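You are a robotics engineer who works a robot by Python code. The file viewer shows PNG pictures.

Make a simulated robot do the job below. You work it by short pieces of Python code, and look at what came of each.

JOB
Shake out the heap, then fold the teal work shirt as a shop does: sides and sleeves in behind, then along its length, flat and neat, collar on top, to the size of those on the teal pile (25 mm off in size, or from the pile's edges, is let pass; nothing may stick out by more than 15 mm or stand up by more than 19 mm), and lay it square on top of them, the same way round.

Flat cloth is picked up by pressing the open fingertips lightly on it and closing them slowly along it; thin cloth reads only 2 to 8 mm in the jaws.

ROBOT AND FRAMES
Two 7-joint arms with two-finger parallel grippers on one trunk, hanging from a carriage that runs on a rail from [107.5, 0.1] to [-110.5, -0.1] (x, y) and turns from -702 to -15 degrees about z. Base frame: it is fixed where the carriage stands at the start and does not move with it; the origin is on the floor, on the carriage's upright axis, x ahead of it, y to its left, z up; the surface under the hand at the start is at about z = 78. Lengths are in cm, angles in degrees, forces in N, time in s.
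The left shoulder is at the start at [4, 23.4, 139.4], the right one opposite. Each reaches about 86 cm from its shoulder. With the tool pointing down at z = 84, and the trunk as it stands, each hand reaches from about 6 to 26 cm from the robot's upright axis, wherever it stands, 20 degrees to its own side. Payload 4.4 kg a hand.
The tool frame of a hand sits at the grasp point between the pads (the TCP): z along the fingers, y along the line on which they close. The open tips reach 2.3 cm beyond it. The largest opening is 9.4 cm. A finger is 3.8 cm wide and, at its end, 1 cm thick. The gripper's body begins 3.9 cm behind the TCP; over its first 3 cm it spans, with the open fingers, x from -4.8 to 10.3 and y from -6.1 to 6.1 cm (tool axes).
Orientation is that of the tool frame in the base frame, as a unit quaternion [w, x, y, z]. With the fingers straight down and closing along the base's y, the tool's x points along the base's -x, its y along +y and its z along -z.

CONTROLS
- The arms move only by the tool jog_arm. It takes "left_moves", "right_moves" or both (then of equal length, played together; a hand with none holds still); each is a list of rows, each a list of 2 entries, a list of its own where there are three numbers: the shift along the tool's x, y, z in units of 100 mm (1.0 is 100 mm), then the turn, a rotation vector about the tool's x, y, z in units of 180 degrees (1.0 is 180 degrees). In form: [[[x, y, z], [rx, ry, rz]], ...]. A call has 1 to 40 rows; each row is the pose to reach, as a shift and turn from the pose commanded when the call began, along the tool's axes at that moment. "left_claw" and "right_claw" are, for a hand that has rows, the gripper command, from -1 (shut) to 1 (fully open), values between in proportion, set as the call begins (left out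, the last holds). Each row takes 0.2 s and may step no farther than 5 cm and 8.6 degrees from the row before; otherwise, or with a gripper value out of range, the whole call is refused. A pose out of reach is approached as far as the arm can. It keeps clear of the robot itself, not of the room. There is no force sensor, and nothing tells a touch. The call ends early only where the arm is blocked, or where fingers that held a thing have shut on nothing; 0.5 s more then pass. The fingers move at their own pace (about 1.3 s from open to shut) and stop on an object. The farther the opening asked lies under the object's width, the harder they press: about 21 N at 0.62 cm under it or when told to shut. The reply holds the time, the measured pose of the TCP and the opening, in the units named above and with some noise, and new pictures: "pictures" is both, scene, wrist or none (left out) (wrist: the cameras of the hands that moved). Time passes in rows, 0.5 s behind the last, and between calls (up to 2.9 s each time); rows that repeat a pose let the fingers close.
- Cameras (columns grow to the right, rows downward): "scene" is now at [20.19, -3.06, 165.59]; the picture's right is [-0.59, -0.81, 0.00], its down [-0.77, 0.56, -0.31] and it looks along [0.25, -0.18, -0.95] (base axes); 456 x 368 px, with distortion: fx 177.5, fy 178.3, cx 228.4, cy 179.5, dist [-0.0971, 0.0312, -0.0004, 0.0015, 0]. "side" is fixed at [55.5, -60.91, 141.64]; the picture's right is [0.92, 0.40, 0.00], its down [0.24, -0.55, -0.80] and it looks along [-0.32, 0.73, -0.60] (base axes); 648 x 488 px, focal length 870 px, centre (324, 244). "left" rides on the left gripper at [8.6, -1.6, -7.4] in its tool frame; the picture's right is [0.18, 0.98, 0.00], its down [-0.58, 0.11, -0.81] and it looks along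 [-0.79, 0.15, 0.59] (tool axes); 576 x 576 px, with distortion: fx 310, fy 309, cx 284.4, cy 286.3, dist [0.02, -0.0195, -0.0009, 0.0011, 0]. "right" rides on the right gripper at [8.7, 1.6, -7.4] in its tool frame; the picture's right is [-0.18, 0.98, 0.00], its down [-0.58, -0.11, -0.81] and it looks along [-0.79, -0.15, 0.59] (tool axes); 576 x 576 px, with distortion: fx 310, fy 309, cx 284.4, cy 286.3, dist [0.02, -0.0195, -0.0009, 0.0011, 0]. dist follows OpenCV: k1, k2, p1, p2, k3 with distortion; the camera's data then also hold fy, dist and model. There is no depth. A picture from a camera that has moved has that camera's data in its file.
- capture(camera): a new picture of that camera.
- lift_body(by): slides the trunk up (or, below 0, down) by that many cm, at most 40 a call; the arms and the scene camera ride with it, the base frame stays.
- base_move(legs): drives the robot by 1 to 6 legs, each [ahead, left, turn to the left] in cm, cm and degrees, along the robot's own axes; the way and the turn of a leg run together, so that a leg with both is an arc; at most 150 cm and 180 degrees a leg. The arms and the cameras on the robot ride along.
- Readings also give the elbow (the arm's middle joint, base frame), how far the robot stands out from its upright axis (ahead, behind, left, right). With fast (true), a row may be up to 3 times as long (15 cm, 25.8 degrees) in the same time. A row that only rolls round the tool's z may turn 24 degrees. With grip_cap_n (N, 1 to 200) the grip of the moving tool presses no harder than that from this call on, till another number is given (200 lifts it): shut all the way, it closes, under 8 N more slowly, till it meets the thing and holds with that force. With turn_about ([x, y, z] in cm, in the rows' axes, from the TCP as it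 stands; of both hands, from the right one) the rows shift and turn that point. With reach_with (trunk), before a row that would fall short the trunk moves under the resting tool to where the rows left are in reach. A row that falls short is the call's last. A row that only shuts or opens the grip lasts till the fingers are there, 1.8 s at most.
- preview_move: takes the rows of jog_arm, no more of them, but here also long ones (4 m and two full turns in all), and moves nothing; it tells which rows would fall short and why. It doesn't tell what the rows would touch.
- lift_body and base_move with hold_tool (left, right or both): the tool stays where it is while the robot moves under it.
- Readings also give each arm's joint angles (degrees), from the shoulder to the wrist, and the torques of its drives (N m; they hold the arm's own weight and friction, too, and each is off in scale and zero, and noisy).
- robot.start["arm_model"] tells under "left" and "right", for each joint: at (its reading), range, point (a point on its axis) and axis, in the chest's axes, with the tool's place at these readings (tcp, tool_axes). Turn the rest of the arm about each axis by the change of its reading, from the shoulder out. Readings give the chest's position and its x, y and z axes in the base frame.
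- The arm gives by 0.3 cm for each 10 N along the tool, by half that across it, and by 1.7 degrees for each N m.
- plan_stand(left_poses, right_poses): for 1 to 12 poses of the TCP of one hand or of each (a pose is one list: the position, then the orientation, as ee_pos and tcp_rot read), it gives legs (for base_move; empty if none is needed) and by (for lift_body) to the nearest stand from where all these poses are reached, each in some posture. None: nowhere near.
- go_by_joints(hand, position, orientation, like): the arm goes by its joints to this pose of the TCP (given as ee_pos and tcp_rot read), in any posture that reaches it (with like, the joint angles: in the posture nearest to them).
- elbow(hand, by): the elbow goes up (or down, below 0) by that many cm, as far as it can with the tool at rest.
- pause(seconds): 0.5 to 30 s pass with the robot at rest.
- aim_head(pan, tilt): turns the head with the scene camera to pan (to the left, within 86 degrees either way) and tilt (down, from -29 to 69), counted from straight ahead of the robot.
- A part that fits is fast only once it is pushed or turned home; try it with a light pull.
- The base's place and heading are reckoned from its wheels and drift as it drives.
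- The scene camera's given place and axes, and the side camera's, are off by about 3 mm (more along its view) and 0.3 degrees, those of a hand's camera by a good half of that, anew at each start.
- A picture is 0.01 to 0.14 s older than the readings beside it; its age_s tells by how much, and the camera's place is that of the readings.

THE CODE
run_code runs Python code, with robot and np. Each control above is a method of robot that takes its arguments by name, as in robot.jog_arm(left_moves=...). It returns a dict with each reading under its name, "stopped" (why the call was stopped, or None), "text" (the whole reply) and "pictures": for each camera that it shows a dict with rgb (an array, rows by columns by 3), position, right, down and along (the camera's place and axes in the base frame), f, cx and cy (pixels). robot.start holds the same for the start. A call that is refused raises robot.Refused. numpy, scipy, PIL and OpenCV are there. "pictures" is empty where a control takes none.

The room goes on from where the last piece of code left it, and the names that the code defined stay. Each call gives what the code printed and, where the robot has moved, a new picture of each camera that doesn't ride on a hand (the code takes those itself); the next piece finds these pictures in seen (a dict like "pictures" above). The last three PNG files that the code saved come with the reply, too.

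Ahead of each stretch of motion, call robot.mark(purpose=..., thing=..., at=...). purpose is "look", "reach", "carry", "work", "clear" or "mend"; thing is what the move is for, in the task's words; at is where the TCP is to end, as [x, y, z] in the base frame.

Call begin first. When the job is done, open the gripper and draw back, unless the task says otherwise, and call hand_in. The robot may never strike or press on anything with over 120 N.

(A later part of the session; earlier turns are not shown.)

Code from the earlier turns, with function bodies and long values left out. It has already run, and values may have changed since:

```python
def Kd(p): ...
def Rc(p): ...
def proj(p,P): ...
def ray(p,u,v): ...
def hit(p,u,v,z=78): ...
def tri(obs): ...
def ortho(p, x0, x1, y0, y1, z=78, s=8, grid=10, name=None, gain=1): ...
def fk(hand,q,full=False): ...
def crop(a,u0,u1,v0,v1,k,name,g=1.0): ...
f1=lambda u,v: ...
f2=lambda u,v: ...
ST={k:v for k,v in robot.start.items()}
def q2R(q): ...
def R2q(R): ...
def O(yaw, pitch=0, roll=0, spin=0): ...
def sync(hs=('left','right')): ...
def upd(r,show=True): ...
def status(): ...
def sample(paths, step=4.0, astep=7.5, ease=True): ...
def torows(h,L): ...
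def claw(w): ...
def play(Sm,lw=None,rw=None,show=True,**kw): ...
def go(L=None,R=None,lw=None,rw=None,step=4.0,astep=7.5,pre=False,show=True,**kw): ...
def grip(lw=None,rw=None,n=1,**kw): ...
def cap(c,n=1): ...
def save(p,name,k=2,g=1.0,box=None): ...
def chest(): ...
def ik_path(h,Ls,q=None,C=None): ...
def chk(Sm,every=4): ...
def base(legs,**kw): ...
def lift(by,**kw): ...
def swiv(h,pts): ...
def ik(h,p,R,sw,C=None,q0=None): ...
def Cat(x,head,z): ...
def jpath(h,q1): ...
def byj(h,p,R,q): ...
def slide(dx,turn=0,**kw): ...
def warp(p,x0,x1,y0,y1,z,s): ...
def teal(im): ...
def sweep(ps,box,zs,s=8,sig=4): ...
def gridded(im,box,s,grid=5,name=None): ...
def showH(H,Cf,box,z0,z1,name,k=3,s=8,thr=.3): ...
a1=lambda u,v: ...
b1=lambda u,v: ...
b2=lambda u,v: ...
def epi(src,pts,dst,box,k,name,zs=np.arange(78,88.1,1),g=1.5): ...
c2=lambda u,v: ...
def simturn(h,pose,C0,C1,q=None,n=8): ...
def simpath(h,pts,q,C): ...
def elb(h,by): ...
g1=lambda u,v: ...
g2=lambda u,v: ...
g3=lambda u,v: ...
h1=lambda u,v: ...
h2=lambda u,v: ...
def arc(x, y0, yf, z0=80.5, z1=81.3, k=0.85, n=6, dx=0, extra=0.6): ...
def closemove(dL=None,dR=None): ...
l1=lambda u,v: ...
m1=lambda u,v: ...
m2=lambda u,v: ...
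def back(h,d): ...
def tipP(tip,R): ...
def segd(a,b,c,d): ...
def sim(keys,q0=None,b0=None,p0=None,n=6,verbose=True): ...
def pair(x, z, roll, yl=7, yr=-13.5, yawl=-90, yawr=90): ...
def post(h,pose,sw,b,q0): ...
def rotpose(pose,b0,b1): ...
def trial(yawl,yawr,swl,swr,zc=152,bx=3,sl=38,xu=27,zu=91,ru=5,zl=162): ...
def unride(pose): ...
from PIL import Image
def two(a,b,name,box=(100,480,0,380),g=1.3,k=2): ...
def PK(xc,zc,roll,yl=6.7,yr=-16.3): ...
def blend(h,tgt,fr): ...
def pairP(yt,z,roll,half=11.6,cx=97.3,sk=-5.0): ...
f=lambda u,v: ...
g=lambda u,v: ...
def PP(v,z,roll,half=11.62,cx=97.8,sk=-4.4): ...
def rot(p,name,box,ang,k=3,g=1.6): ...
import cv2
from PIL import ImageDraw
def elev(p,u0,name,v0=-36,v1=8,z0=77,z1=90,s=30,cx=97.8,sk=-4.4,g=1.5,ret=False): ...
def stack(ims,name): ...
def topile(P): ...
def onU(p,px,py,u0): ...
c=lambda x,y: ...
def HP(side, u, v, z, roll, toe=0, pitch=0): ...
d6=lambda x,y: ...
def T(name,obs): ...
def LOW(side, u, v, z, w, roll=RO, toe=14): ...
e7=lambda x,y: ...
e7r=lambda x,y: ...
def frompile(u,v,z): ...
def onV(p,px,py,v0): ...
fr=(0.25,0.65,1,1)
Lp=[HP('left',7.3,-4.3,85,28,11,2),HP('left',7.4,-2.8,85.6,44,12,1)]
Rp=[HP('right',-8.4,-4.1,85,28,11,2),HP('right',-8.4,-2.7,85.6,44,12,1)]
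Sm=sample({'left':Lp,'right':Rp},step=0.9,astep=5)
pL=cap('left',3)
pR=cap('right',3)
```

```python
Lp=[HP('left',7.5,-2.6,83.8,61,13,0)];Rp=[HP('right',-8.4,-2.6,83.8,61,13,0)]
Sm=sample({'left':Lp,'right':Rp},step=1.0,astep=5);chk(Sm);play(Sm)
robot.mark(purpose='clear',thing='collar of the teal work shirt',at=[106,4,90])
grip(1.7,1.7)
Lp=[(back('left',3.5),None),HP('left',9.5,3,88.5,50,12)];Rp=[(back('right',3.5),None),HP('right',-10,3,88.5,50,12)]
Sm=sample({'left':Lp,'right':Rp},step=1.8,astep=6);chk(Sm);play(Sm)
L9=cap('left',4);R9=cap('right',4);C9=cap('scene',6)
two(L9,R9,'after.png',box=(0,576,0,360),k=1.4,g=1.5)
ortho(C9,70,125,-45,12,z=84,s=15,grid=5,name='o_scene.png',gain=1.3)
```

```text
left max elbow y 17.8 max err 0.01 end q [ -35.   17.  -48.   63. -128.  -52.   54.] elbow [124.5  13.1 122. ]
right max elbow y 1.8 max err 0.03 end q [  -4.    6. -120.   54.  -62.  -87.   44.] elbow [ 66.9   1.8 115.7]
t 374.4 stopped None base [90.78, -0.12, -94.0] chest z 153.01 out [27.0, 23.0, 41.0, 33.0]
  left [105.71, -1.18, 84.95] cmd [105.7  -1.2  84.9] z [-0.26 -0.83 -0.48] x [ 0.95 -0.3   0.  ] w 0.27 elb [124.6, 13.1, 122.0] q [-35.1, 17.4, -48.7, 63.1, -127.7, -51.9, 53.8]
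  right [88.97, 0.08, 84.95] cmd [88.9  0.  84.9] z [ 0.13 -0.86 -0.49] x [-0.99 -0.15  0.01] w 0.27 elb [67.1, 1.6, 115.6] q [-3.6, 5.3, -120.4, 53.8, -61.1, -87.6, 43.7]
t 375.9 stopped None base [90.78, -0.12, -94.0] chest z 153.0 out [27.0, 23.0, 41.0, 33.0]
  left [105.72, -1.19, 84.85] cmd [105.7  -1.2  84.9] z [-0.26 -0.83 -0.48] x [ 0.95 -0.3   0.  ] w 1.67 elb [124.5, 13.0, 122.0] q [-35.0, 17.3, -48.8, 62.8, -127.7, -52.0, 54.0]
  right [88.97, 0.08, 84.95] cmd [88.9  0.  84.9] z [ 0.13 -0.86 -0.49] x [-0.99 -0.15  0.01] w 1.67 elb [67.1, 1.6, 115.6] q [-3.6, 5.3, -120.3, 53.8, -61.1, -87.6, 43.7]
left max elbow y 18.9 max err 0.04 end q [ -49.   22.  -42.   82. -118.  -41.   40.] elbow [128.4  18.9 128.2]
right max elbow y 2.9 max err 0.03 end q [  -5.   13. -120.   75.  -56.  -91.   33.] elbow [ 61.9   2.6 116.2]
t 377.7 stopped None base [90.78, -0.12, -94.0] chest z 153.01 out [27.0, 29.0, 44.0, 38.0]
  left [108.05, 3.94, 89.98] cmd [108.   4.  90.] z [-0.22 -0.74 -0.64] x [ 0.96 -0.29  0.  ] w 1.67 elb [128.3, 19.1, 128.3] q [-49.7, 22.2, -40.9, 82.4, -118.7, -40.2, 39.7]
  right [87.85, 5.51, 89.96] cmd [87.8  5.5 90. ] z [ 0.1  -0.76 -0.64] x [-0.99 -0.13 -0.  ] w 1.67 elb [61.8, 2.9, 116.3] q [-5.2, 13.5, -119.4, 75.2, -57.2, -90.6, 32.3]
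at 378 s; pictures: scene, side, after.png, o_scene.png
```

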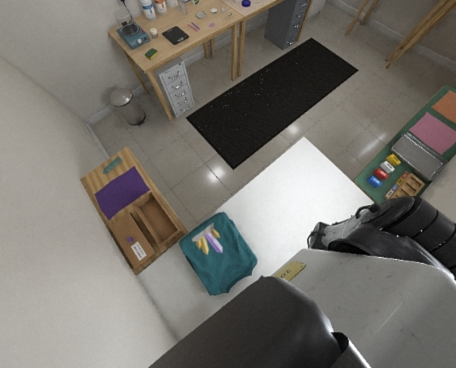

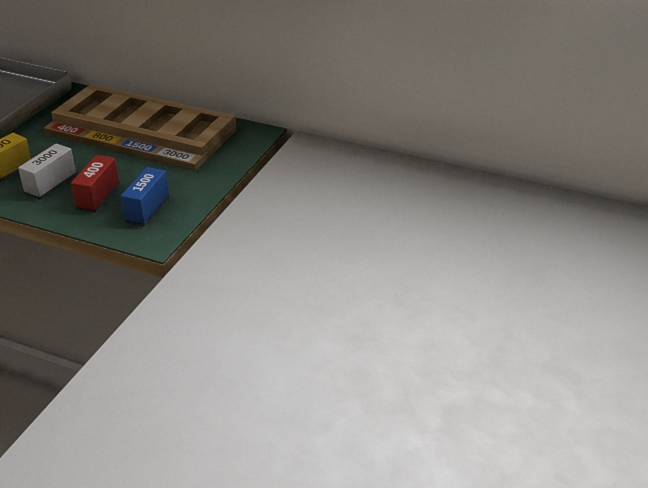

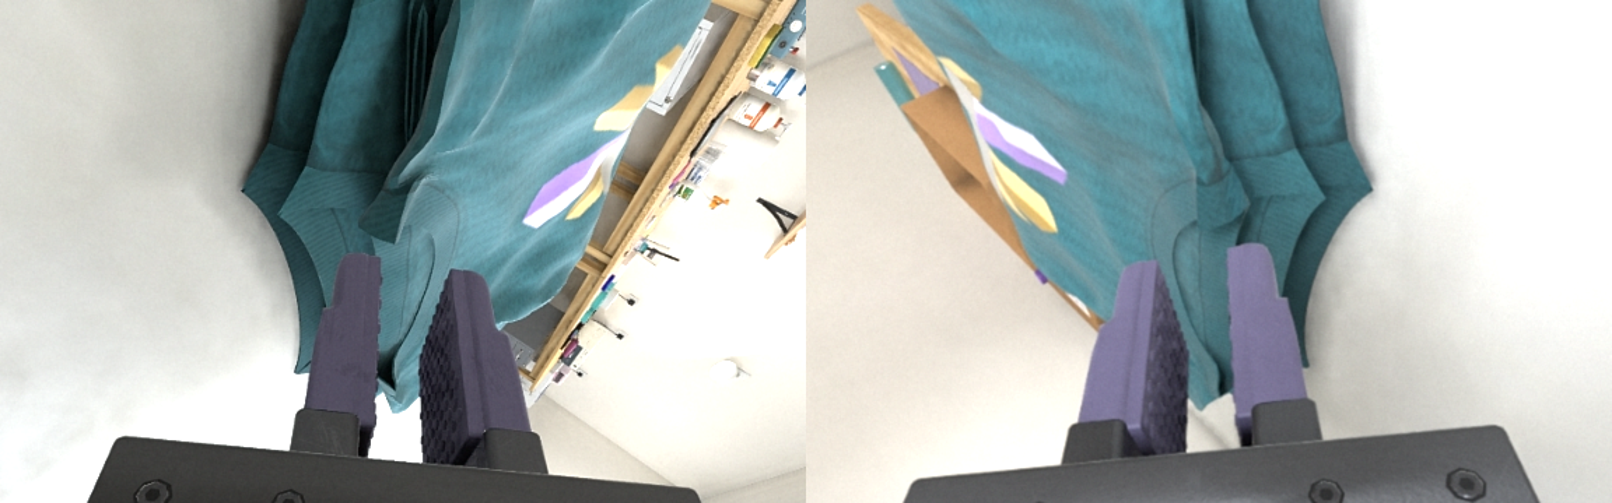

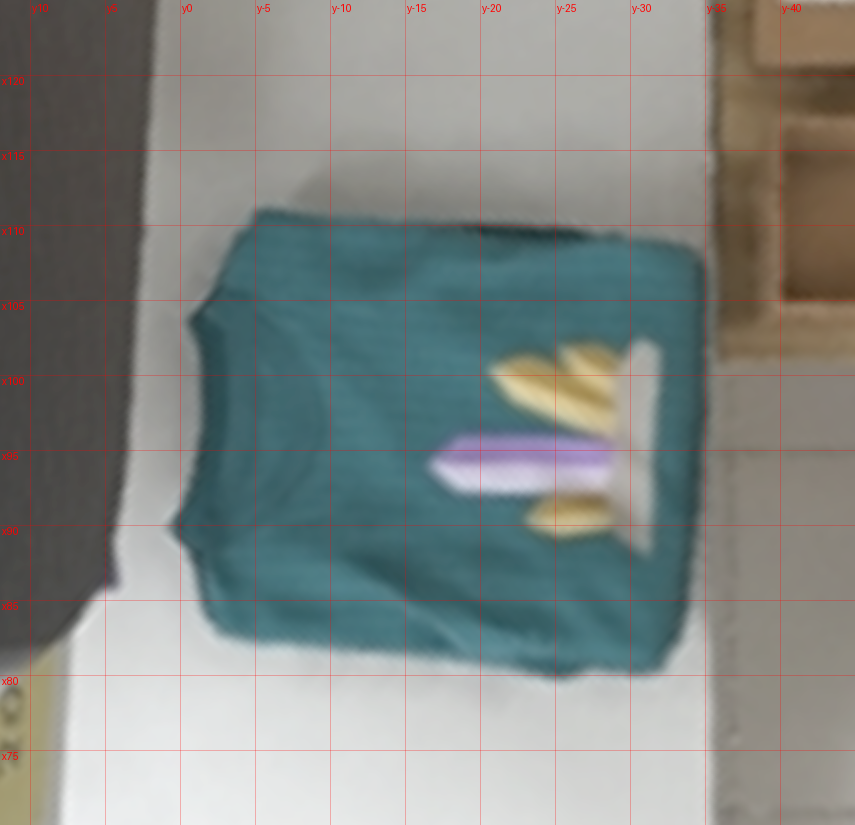

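```python
robot.mark(purpose='mend',thing='teal pile, to be slid back to its place',at=[94,-38,82])
Lp=[HP('left',11,-4,95,30,6),HP('left',11,-17,100,0,0)];Rp=[HP('right',-11.5,-4,95,30,6),HP('right',-11.5,-19,100,0,0)]
Sm=sample({'left':Lp,'right':Rp},step=4,astep=7);chk(Sm)
for h in Sm:
    rr=ik_path(h,Sm[h]);print(h,np.round([r[1] for r in rr]).tolist())
```

```text
left max elbow y 23.9 max err 0.05 end q [-28.  22. -29. 127.   4. -92. -55.] elbow [128.1   7.4 120.6]
right max elbow y 2.0 max err 0.05 end q [ 19.  27. -86. 118.  21. -92.  -2.] elbow [ 52.6 -13.  120.2]
left [[128.0, 20.0, 130.0], [125.0, 24.0, 132.0], [126.0, 24.0, 133.0], [130.0, 21.0, 131.0], [131.0, 18.0, 129.0], [131.0, 15.0, 127.0], [131.0, 12.0, 124.0], [129.0, 9.0, 122.0], [128.0, 7.0, 121.0]]
right [[60.0, 2.0, 116.0], [58.0, 0.0, 117.0], [56.0, -1.0, 117.0], [55.0, -3.0, 118.0], [53.0, -5.0, 118.0], [53.0, -7.0, 119.0], [52.0, -9.0, 119.0], [52.0, -12.0, 120.0], [53.0, -13.0, 120.0]]
at 378 s; pictures: none, as the robot has not moved
```

```python
go(R=[HP('right',-11.5,-2,95,28,6),HP('right',-10,-9,100,5,0)],step=4)
RA=cap('right',6)
go(R=[HP('right',-7,-25,100,-5,0)],step=4)
RB=cap('right',6);LB=cap('left',6)
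two(RA,RB,'after.png',box=(0,576,0,360),k=1.4,g=1.3)
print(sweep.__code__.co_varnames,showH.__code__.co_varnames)
```

```text
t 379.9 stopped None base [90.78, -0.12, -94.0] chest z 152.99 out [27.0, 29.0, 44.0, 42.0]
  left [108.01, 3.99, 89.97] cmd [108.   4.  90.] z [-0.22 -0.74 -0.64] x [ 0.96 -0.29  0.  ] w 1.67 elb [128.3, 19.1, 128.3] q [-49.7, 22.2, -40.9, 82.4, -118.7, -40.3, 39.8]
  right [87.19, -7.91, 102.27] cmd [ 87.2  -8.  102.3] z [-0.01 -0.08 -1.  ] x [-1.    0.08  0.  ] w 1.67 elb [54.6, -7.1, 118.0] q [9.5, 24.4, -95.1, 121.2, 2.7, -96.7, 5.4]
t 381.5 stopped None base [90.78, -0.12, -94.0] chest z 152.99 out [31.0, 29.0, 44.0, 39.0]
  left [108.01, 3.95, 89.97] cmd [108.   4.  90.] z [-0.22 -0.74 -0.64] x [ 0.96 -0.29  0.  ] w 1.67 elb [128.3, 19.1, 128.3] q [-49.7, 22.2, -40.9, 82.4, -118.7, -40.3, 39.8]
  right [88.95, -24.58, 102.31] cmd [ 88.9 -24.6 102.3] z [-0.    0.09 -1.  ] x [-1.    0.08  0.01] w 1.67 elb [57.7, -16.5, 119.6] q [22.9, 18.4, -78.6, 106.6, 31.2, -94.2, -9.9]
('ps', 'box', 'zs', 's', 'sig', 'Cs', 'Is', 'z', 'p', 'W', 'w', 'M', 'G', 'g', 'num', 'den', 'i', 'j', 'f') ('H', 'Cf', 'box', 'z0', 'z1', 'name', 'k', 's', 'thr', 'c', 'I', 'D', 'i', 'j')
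at 381 s; pictures: scene, side, after.png
```

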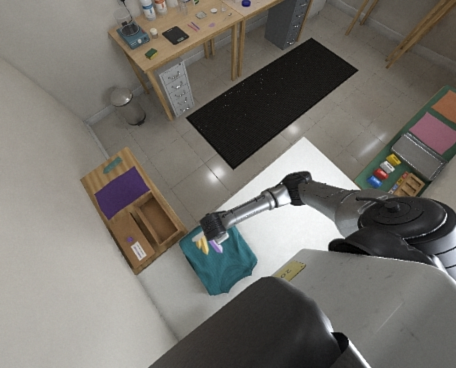

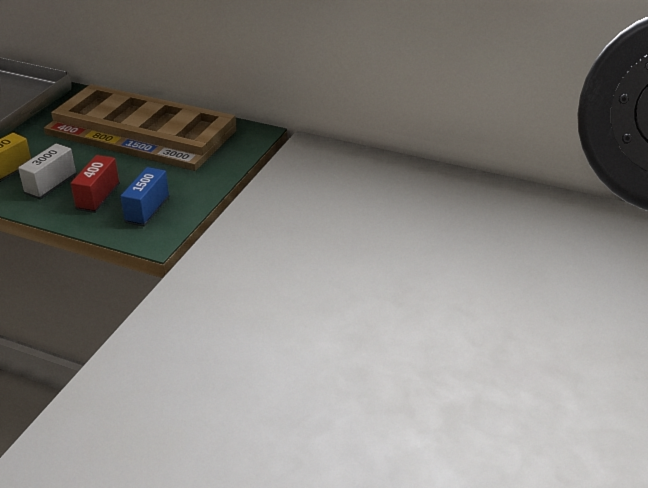

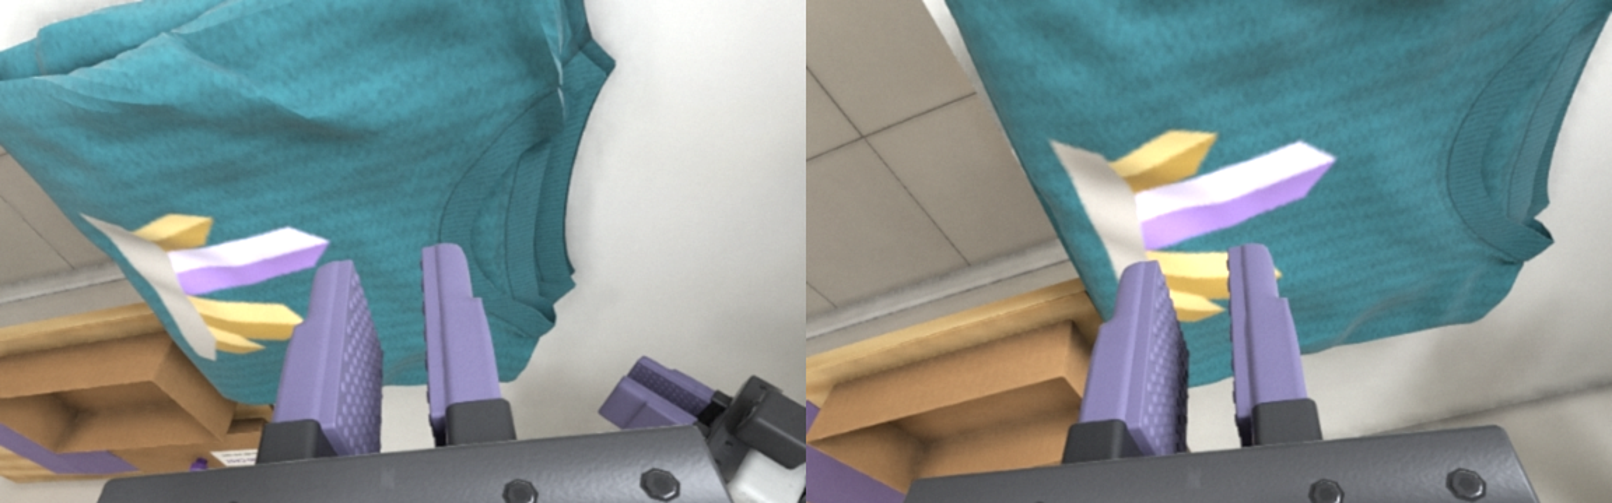

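```python
import scipy.ndimage as ndi
def sweep2(ps,box,zs,s=8,sig=6):
    x0,x1,y0,y1=box
    X,Y=np.meshgrid(np.arange(x1,x0,-1/s),np.arange(y1,y0,-1/s),indexing='ij')
    Cs=[]
    pre=[]
    for p in ps:
        a=p['rgb'].astype(np.float32);g=np.log(a.mean(2)+8)
        m=((a[...,1]>a[...,0]*1.15)|((a.max(2)>150)&(np.arange(a.shape[0])[:,None]<185))).astype(np.float32)
        m[(a[...,2]>a[...,1]*1.15)&(np.arange(a.shape[0])[:,None]>170)]=0
        pre.append((g,m))
    for z in zs:
        P=np.stack([X,Y,np.full_like(X,z)],-1);G=[];M=[]
        for p,(g,m) in zip(ps,pre):
            uv=np.nan_to_num(proj(p,P),nan=-50).astype(np.float32)
            w=cv2.remap(g,uv[...,0],uv[...,1],cv2.INTER_LINEAR,borderMode=cv2.BORDER_REPLICATE);mm=cv2.remap(m,uv[...,0],uv[...,1],cv2.INTER_LINEAR)
            w=ndi.gaussian_filter(w,0.7)-ndi.gaussian_filter(w,3.5);w=w/np.sqrt(ndi.gaussian_filter(w*w,4)+1e-5)
            G.append(w*mm);M.append(mm)
        num=0;den=0
        for i in range(len(ps)):
            for j in range(i):
                num=num+ndi.gaussian_filter(G[i]*G[j],sig);den=den+ndi.gaussian_filter(M[i]*M[j],sig)
        Cs.append(num/np.maximum(den,0.5))
    Cs=np.array(Cs);return np.array(zs)[Cs.argmax(0)],Cs.max(0)
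def showH2(H,Cf,box,name,z0=81,z1=88,thr=0.25,s=8,k=3):
    c=cv2.applyColorMap(np.clip((H-z0)/(z1-z0)*255,0,255).astype(np.uint8),cv2.COLORMAP_TURBO)[...,::-1].copy();c[Cf<thr]=40
    im=Image.fromarray(c).resize((c.shape[1]*k,c.shape[0]*k),Image.NEAREST);d=ImageDraw.Draw(im)
    for i in range(8,H.shape[0],16):
        for j in range(8,H.shape[1],16):
            if Cf[i,j]>thr: d.text((j*k-10,i*k-5),f'{H[i,j]:.1f}',fill=(0,0,0))
    for x in range(int(box[0]),int(box[1]),5): d.text((0,(box[1]-x)*s*k-10),f'x{x}',fill=(255,255,255))
    for y in range(int(box[2]),int(box[3]),5): d.text(((box[3]-y)*s*k,0),f'y{y}',fill=(255,255,255))
    im.save(name)
box=(78,114,-38,4)
H,Cf=sweep2([RA,RB],box,np.arange(81,88.01,0.1))
showH2(H,Cf,box,'H.png')
f2_=lambda x,y:((x-806)/1.4,y/1.4)
T('purple',[(RA,*f(329,243)),(RB,*f2_(1336,160))]);T('grey corner',[(RA,*f(80,214)),(RB,*f2_(1050,140))]);T('yellow',[(RA,*f(213,218)),(RB,*f2_(1217,134))])
```

```text
purple [ -2.1 -16.5  84. ] [0.04 0.04]
grey corner [ -7.1 -31.6  85.3] [0.04 0.04]
yellow [ -5.4 -23.1  84.8] [0.02 0.02]
at 381 s; pictures: H.png
```

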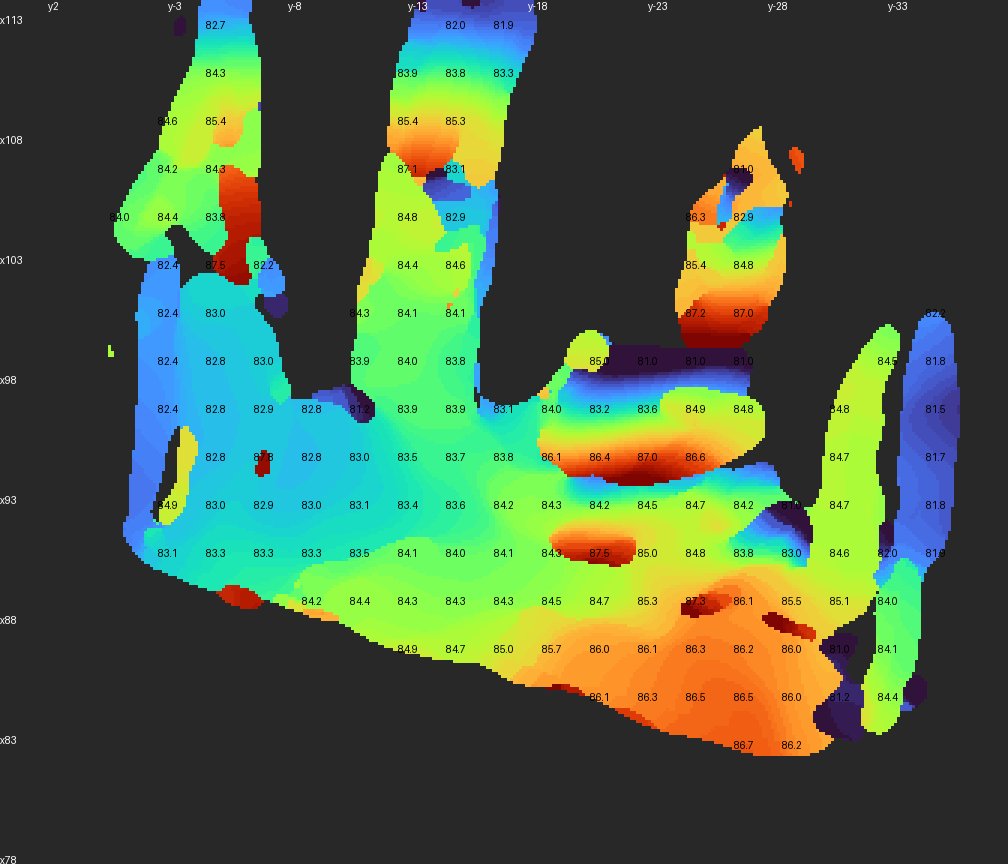

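```python
robot.mark(purpose='work',thing='puffed corner of the folded teal work shirt, pressed flat',at=[84.5,-26,85.4])
print(topile([84,-26,86]))
go(R=[HP('right',-11.7,-26.5,90,0,0)],rw=4.5,step=3)
RC=cap('right',4)
go(R=[HP('right',-11.7,-26.5,85.5,0,0),HP('right',-11.7,-26.5,83.1,0,0)],step=1.5)
RD=cap('right',4)
two(RC,RD,'after.png',box=(0,576,0,360),k=1.4,g=1.3)
print(ST['right_joint torques'])
```

```text
[-11.8 -27.   86. ]
t 382.9 stopped None base [90.78, -0.12, -94.0] chest z 152.99 out [31.0, 29.0, 44.0, 42.0]
  left [108.02, 3.97, 89.97] cmd [108.   4.  90.] z [-0.22 -0.74 -0.64] x [ 0.96 -0.29  0.  ] w 1.67 elb [128.3, 19.1, 128.3] q [-49.7, 22.2, -40.9, 82.4, -118.7, -40.3, 39.8]
  right [84.1, -25.44, 92.33] cmd [ 84.1 -25.5  92.3] z [-0.01  0.   -1.  ] x [-1.    0.07  0.01] w 4.45 elb [55.5, -14.1, 119.4] q [19.7, 22.1, -80.9, 93.1, 23.6, -76.0, -15.0]
t 384.5 stopped None base [90.78, -0.12, -94.0] chest z 153.0 out [31.0, 29.0, 44.0, 39.0]
  left [107.99, 3.94, 89.96] cmd [108.   4.  90.] z [-0.22 -0.74 -0.64] x [ 0.96 -0.29  0.  ] w 1.67 elb [128.3, 19.1, 128.3] q [-49.7, 22.2, -41.0, 82.3, -118.7, -40.3, 39.8]
  right [84.07, -25.51, 85.61] cmd [ 84.1 -25.5  85.4] z [-0.01  0.   -1.  ] x [-1.    0.08  0.01] w 4.41 elb [58.6, -13.6, 118.3] q [18.0, 17.4, -81.5, 77.5, 22.5, -65.2, -18.3]
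[6.06, -1.19, 1.27, 3.98, 0.24, 0.27, -0.23]
at 385 s; pictures: scene, side, after.png
```

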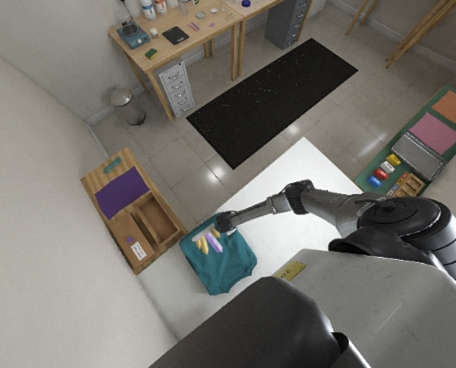

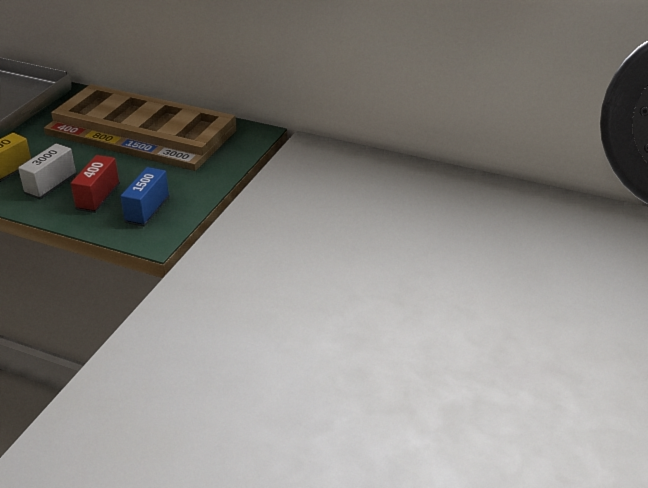

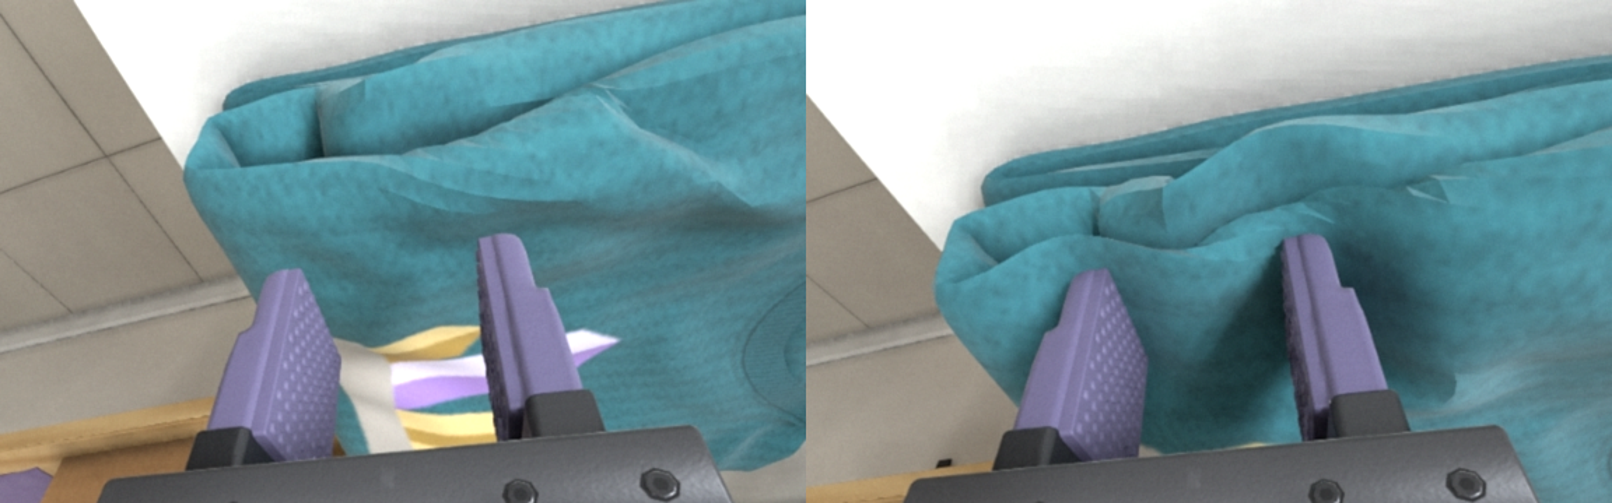

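```python
P=HP('right',-11.7,-26.5,82.75,0,0)
play({'right':[(np.array(P[0]),P[1])]*3})
go(R=[HP('right',-11.7,-26.5,90,0,0)],step=2)
RE=cap('right',4)
two(RC,RE,'after.png',box=(0,576,0,360),k=1.4,g=1.3)
```

```text
t 385.2 stopped None base [90.77, -0.12, -94.0] chest z 152.99 out [31.0, 29.0, 44.0, 39.0]
  left [107.97, 3.92, 89.94] cmd [108.   4.  90.] z [-0.22 -0.74 -0.64] x [ 0.96 -0.29  0.  ] w 1.67 elb [128.3, 19.1, 128.2] q [-49.7, 22.2, -41.0, 82.3, -118.8, -40.3, 39.8]
  right [84.11, -25.56, 85.42] cmd [ 84.1 -25.5  85. ] z [-0.  0. -1.] x [-1.    0.08  0.  ] w 4.41 elb [58.7, -13.5, 118.2] q [17.9, 17.1, -81.4, 77.0, 22.5, -64.7, -18.4]
t 386.8 stopped None base [90.78, -0.12, -94.0] chest z 152.99 out [31.0, 29.0, 44.0, 42.0]
  left [108.01, 3.97, 89.98] cmd [108.   4.  90.] z [-0.22 -0.74 -0.64] x [ 0.96 -0.29  0.  ] w 1.67 elb [128.3, 19.1, 128.3] q [-49.7, 22.2, -41.0, 82.4, -118.7, -40.3, 39.8]
  right [84.11, -25.46, 92.32] cmd [ 84.1 -25.5  92.3] z [-0.01  0.   -1.  ] x [-1.    0.08  0.01] w 4.45 elb [55.5, -14.3, 119.4] q [19.9, 22.1, -81.2, 93.1, 23.8, -75.9, -14.7]
at 387 s; pictures: scene, side, after.png
```

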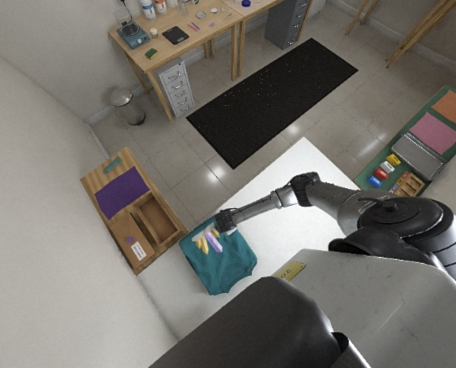

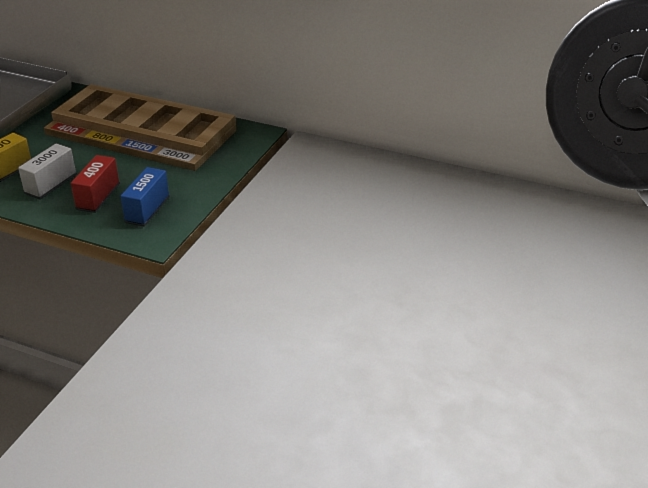

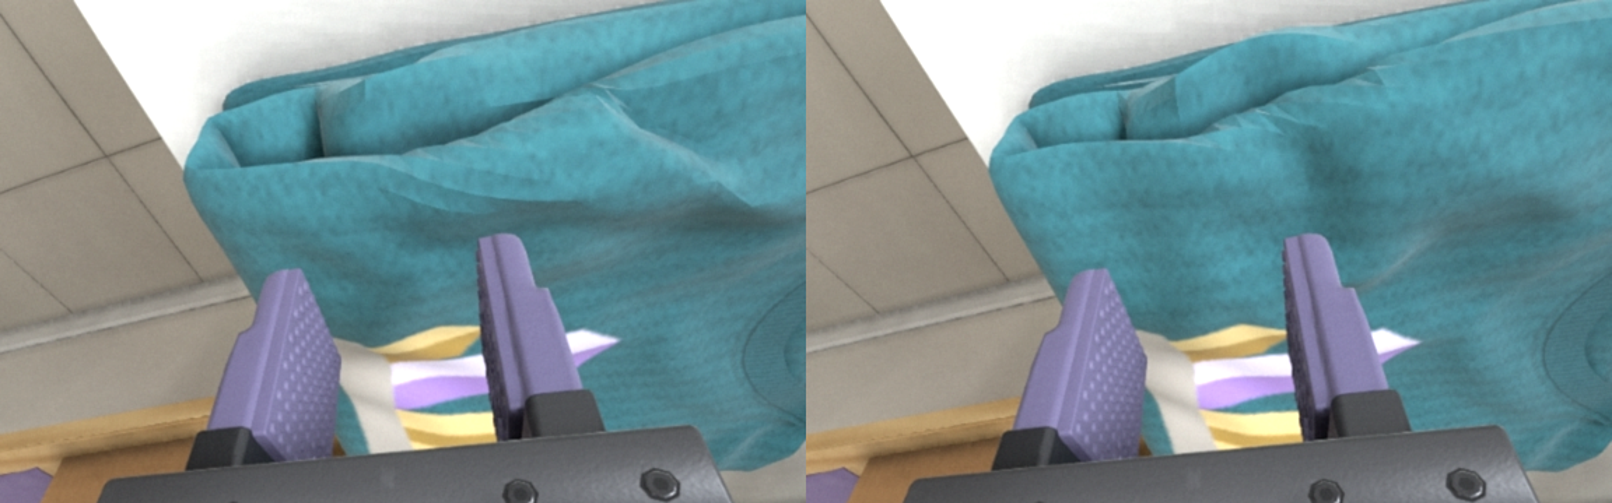

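```python
go(R=[HP('right',-11.7,-19,90,0,0)],step=3)
RF=cap('right',5)
box=(76,104,-38,-4)
H,Cf=sweep2([RE,RF],box,np.arange(80,88.01,0.1),sig=4)
showH2(H,Cf,box,'H.png',k=4)
two(RE,RF,'after.png',box=(0,576,0,360),k=1.4,g=1.3)
ortho(cap('scene',6),70,125,-45,12,z=84,s=15,grid=5,name='o_scene.png',gain=1.3)
```

```text
t 388.0 stopped None base [90.78, -0.12, -94.0] chest z 152.99 out [27.0, 29.0, 44.0, 42.0]
  left [108.01, 3.99, 89.97] cmd [108.   4.  90.] z [-0.22 -0.73 -0.64] x [ 0.96 -0.29  0.  ] w 1.67 elb [128.3, 19.1, 128.3] q [-49.7, 22.2, -41.0, 82.4, -118.7, -40.3, 39.8]
  right [84.66, -17.92, 92.33] cmd [ 84.7 -18.   92.3] z [-0.01  0.   -1.  ] x [-1.    0.08  0.01] w 4.45 elb [54.7, -10.1, 118.6] q [13.5, 24.0, -84.2, 99.5, 16.2, -77.8, -8.7]
at 388 s; pictures: scene, side, H.png, after.png, o_scene.png
```

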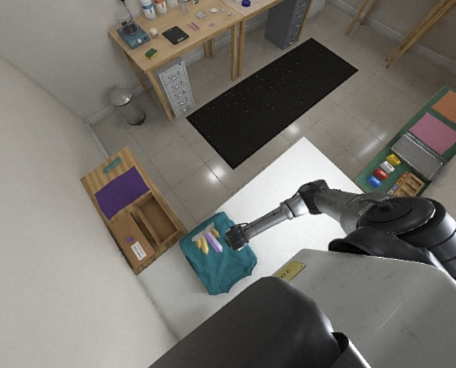

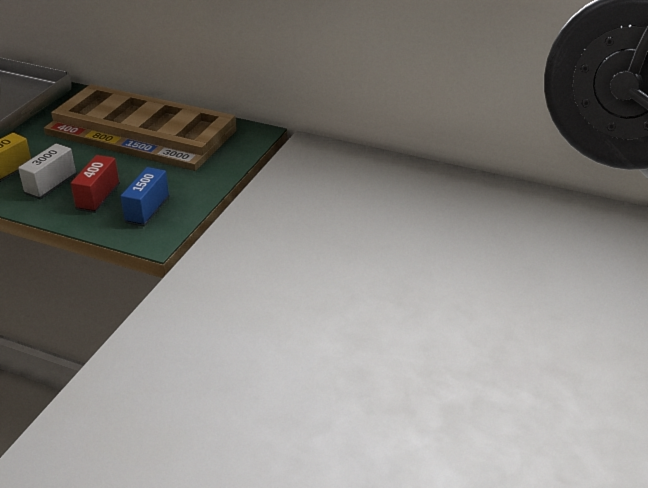

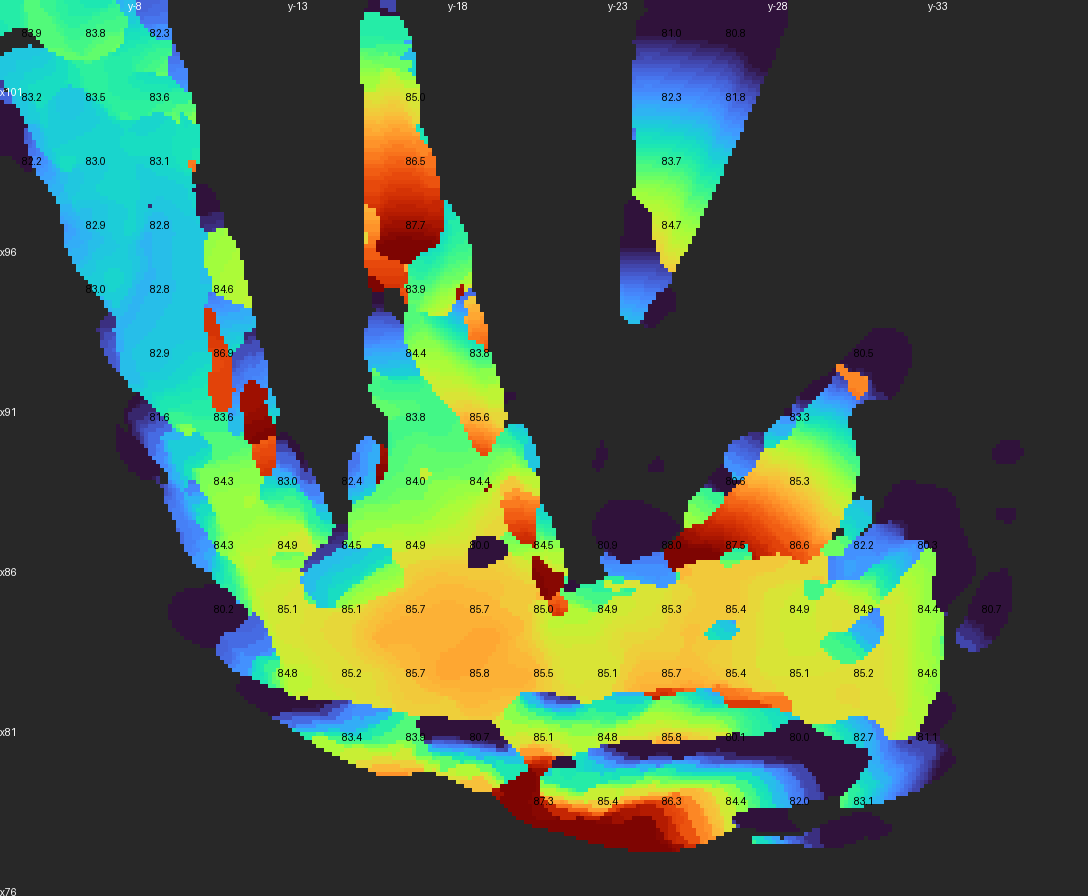

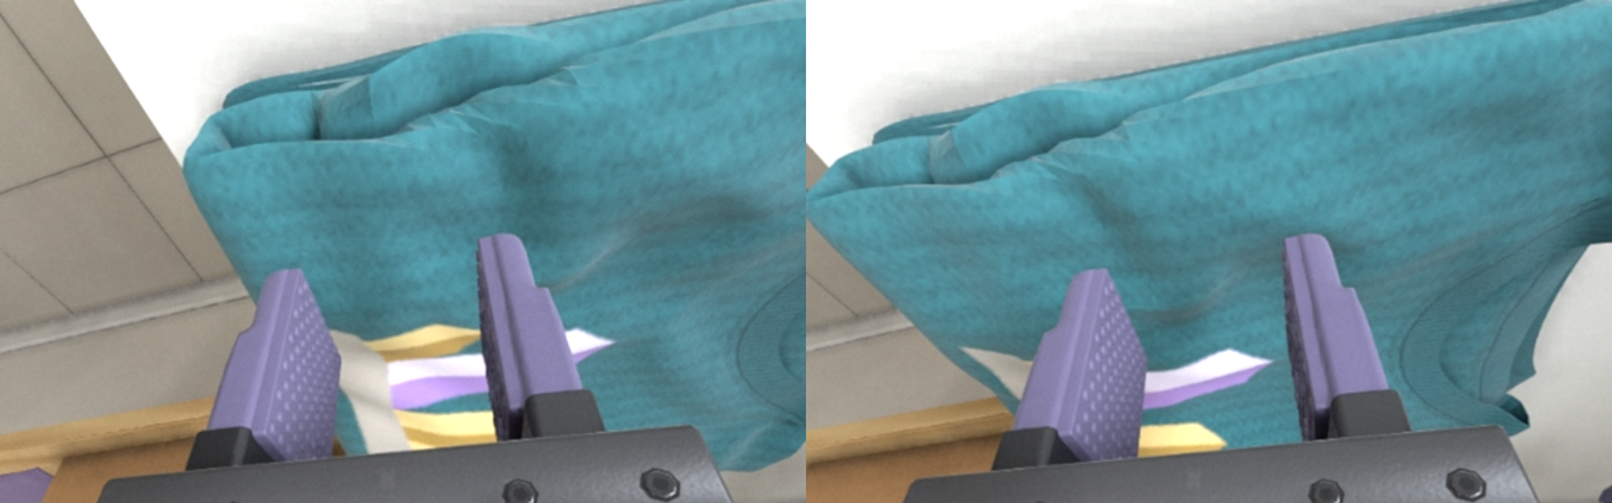

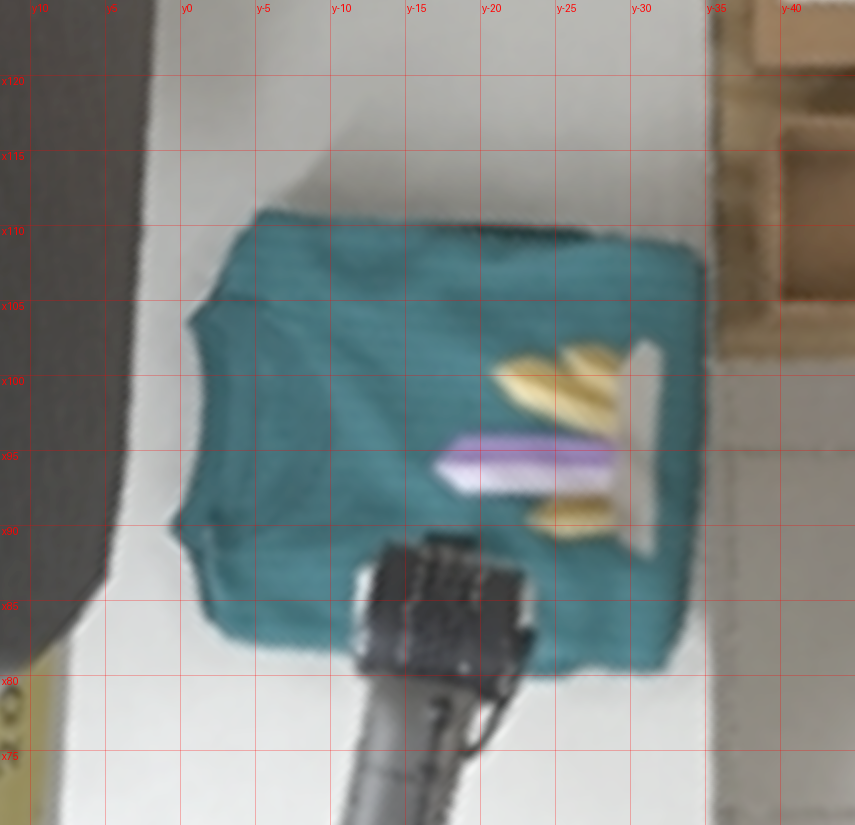

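```python
go(R=[HP('right',-11.9,-19,86,0,0),HP('right',-11.9,-19,82.9,0,0),HP('right',-11.9,-19,82.85,0,0)],rw=2.2,step=2)
go(R=[HP('right',-11.9,-19,87,0,0),HP('right',-9,-20,91,0,0)],step=3)
RG=cap('right',4)
robot.mark(purpose='work',thing='other puffed corner of the folded teal work shirt, pressed flat',at=[107,-28,85.4])
Sm=sample({'right':[HP('right',11,-19,91,0,0)]},step=4);chk(Sm);play(Sm,rw=4.5)
RH=cap('right',5)
go(R=[HP('right',11,-27,90.5,0,0)],step=3)
RI=cap('right',5)
box=(92,114,-38,-4)
H,Cf=sweep2([RH,RI],box,np.arange(80,88.01,0.1),sig=4)
showH2(H,Cf,box,'H.png',k=4)
two(RH,RI,'after.png',box=(0,576,0,360),k=1.4,g=1.3)
save(RG,'right.png',box=(0,576,0,360),g=1.3)
```

```text
t 389.3 stopped None base [90.78, -0.12, -94.0] chest z 152.99 out [27.0, 29.0, 44.0, 40.0]
  left [108.01, 3.95, 89.97] cmd [108.   4.  90.] z [-0.22 -0.74 -0.64] x [ 0.96 -0.29  0.  ] w 1.67 elb [128.3, 19.1, 128.3] q [-49.7, 22.2, -40.9, 82.4, -118.7, -40.3, 39.8]
  right [84.47, -18.0, 85.3] cmd [ 84.5 -18.   85.1] z [-0.01  0.   -1.  ] x [-1.    0.07  0.01] w 2.17 elb [57.3, -10.0, 117.7] q [12.8, 19.8, -85.6, 83.7, 15.6, -66.0, -10.4]
t 390.7 stopped None base [90.78, -0.12, -94.0] chest z 152.97 out [27.0, 29.0, 44.0, 40.0]
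  left [108.02, 3.97, 89.97] cmd [108.   4.  90.] z [-0.22 -0.74 -0.64] x [ 0.96 -0.29  0.  ] w 1.67 elb [128.3, 19.1, 128.3] q [-49.7, 22.2, -40.9, 82.4, -118.7, -40.3, 39.7]
  right [87.34, -19.17, 93.34] cmd [ 87.3 -19.3  93.3] z [-0.01  0.   -1.  ] x [-1.    0.08  0.01] w 2.17 elb [56.9, -11.3, 118.1] q [14.9, 20.3, -84.0, 98.3, 17.2, -80.5, -8.5]
right max elbow y -11.5 max err 0.03 end q [ 15. -10. -86.  69.  15. -80.  -7.] elbow [ 76.5 -13.  118. ]
t 393.2 stopped None base [90.78, -0.12, -94.0] chest z 153.04 out [28.0, 29.0, 44.0, 30.0]
  left [108.02, 3.93, 89.97] cmd [108.   4.  90.] z [-0.22 -0.74 -0.64] x [ 0.96 -0.29  0.  ] w 1.67 elb [128.3, 19.0, 128.3] q [-49.6, 22.2, -41.0, 82.3, -118.8, -40.3, 39.8]
  right [107.31, -19.75, 93.2] cmd [107.3 -19.8  93.3] z [-0.01 -0.   -1.  ] x [-1.    0.07  0.01] w 4.45 elb [76.8, -19.2, 120.7] q [27.7, -11.3, -103.3, 68.0, 30.7, -74.9, 6.4]
t 394.5 stopped None base [90.78, -0.12, -94.0] chest z 153.03 out [32.0, 29.0, 44.0, 30.0]
  left [108.0, 3.96, 89.97] cmd [108.   4.  90.] z [-0.22 -0.74 -0.64] x [ 0.96 -0.29  0.  ] w 1.67 elb [128.3, 19.0, 128.3] q [-49.6, 22.2, -41.0, 82.3, -118.8, -40.3, 39.8]
  right [106.65, -27.76, 92.65] cmd [106.7 -27.8  92.8] z [-0.01 -0.   -1.  ] x [-1.    0.07  0.01] w 4.45 elb [77.7, -21.7, 122.4] q [32.0, -12.9, -98.3, 58.1, 35.9, -70.4, -3.8]
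at 394 s; pictures: scene, side, H.png, after.png, right.png
```

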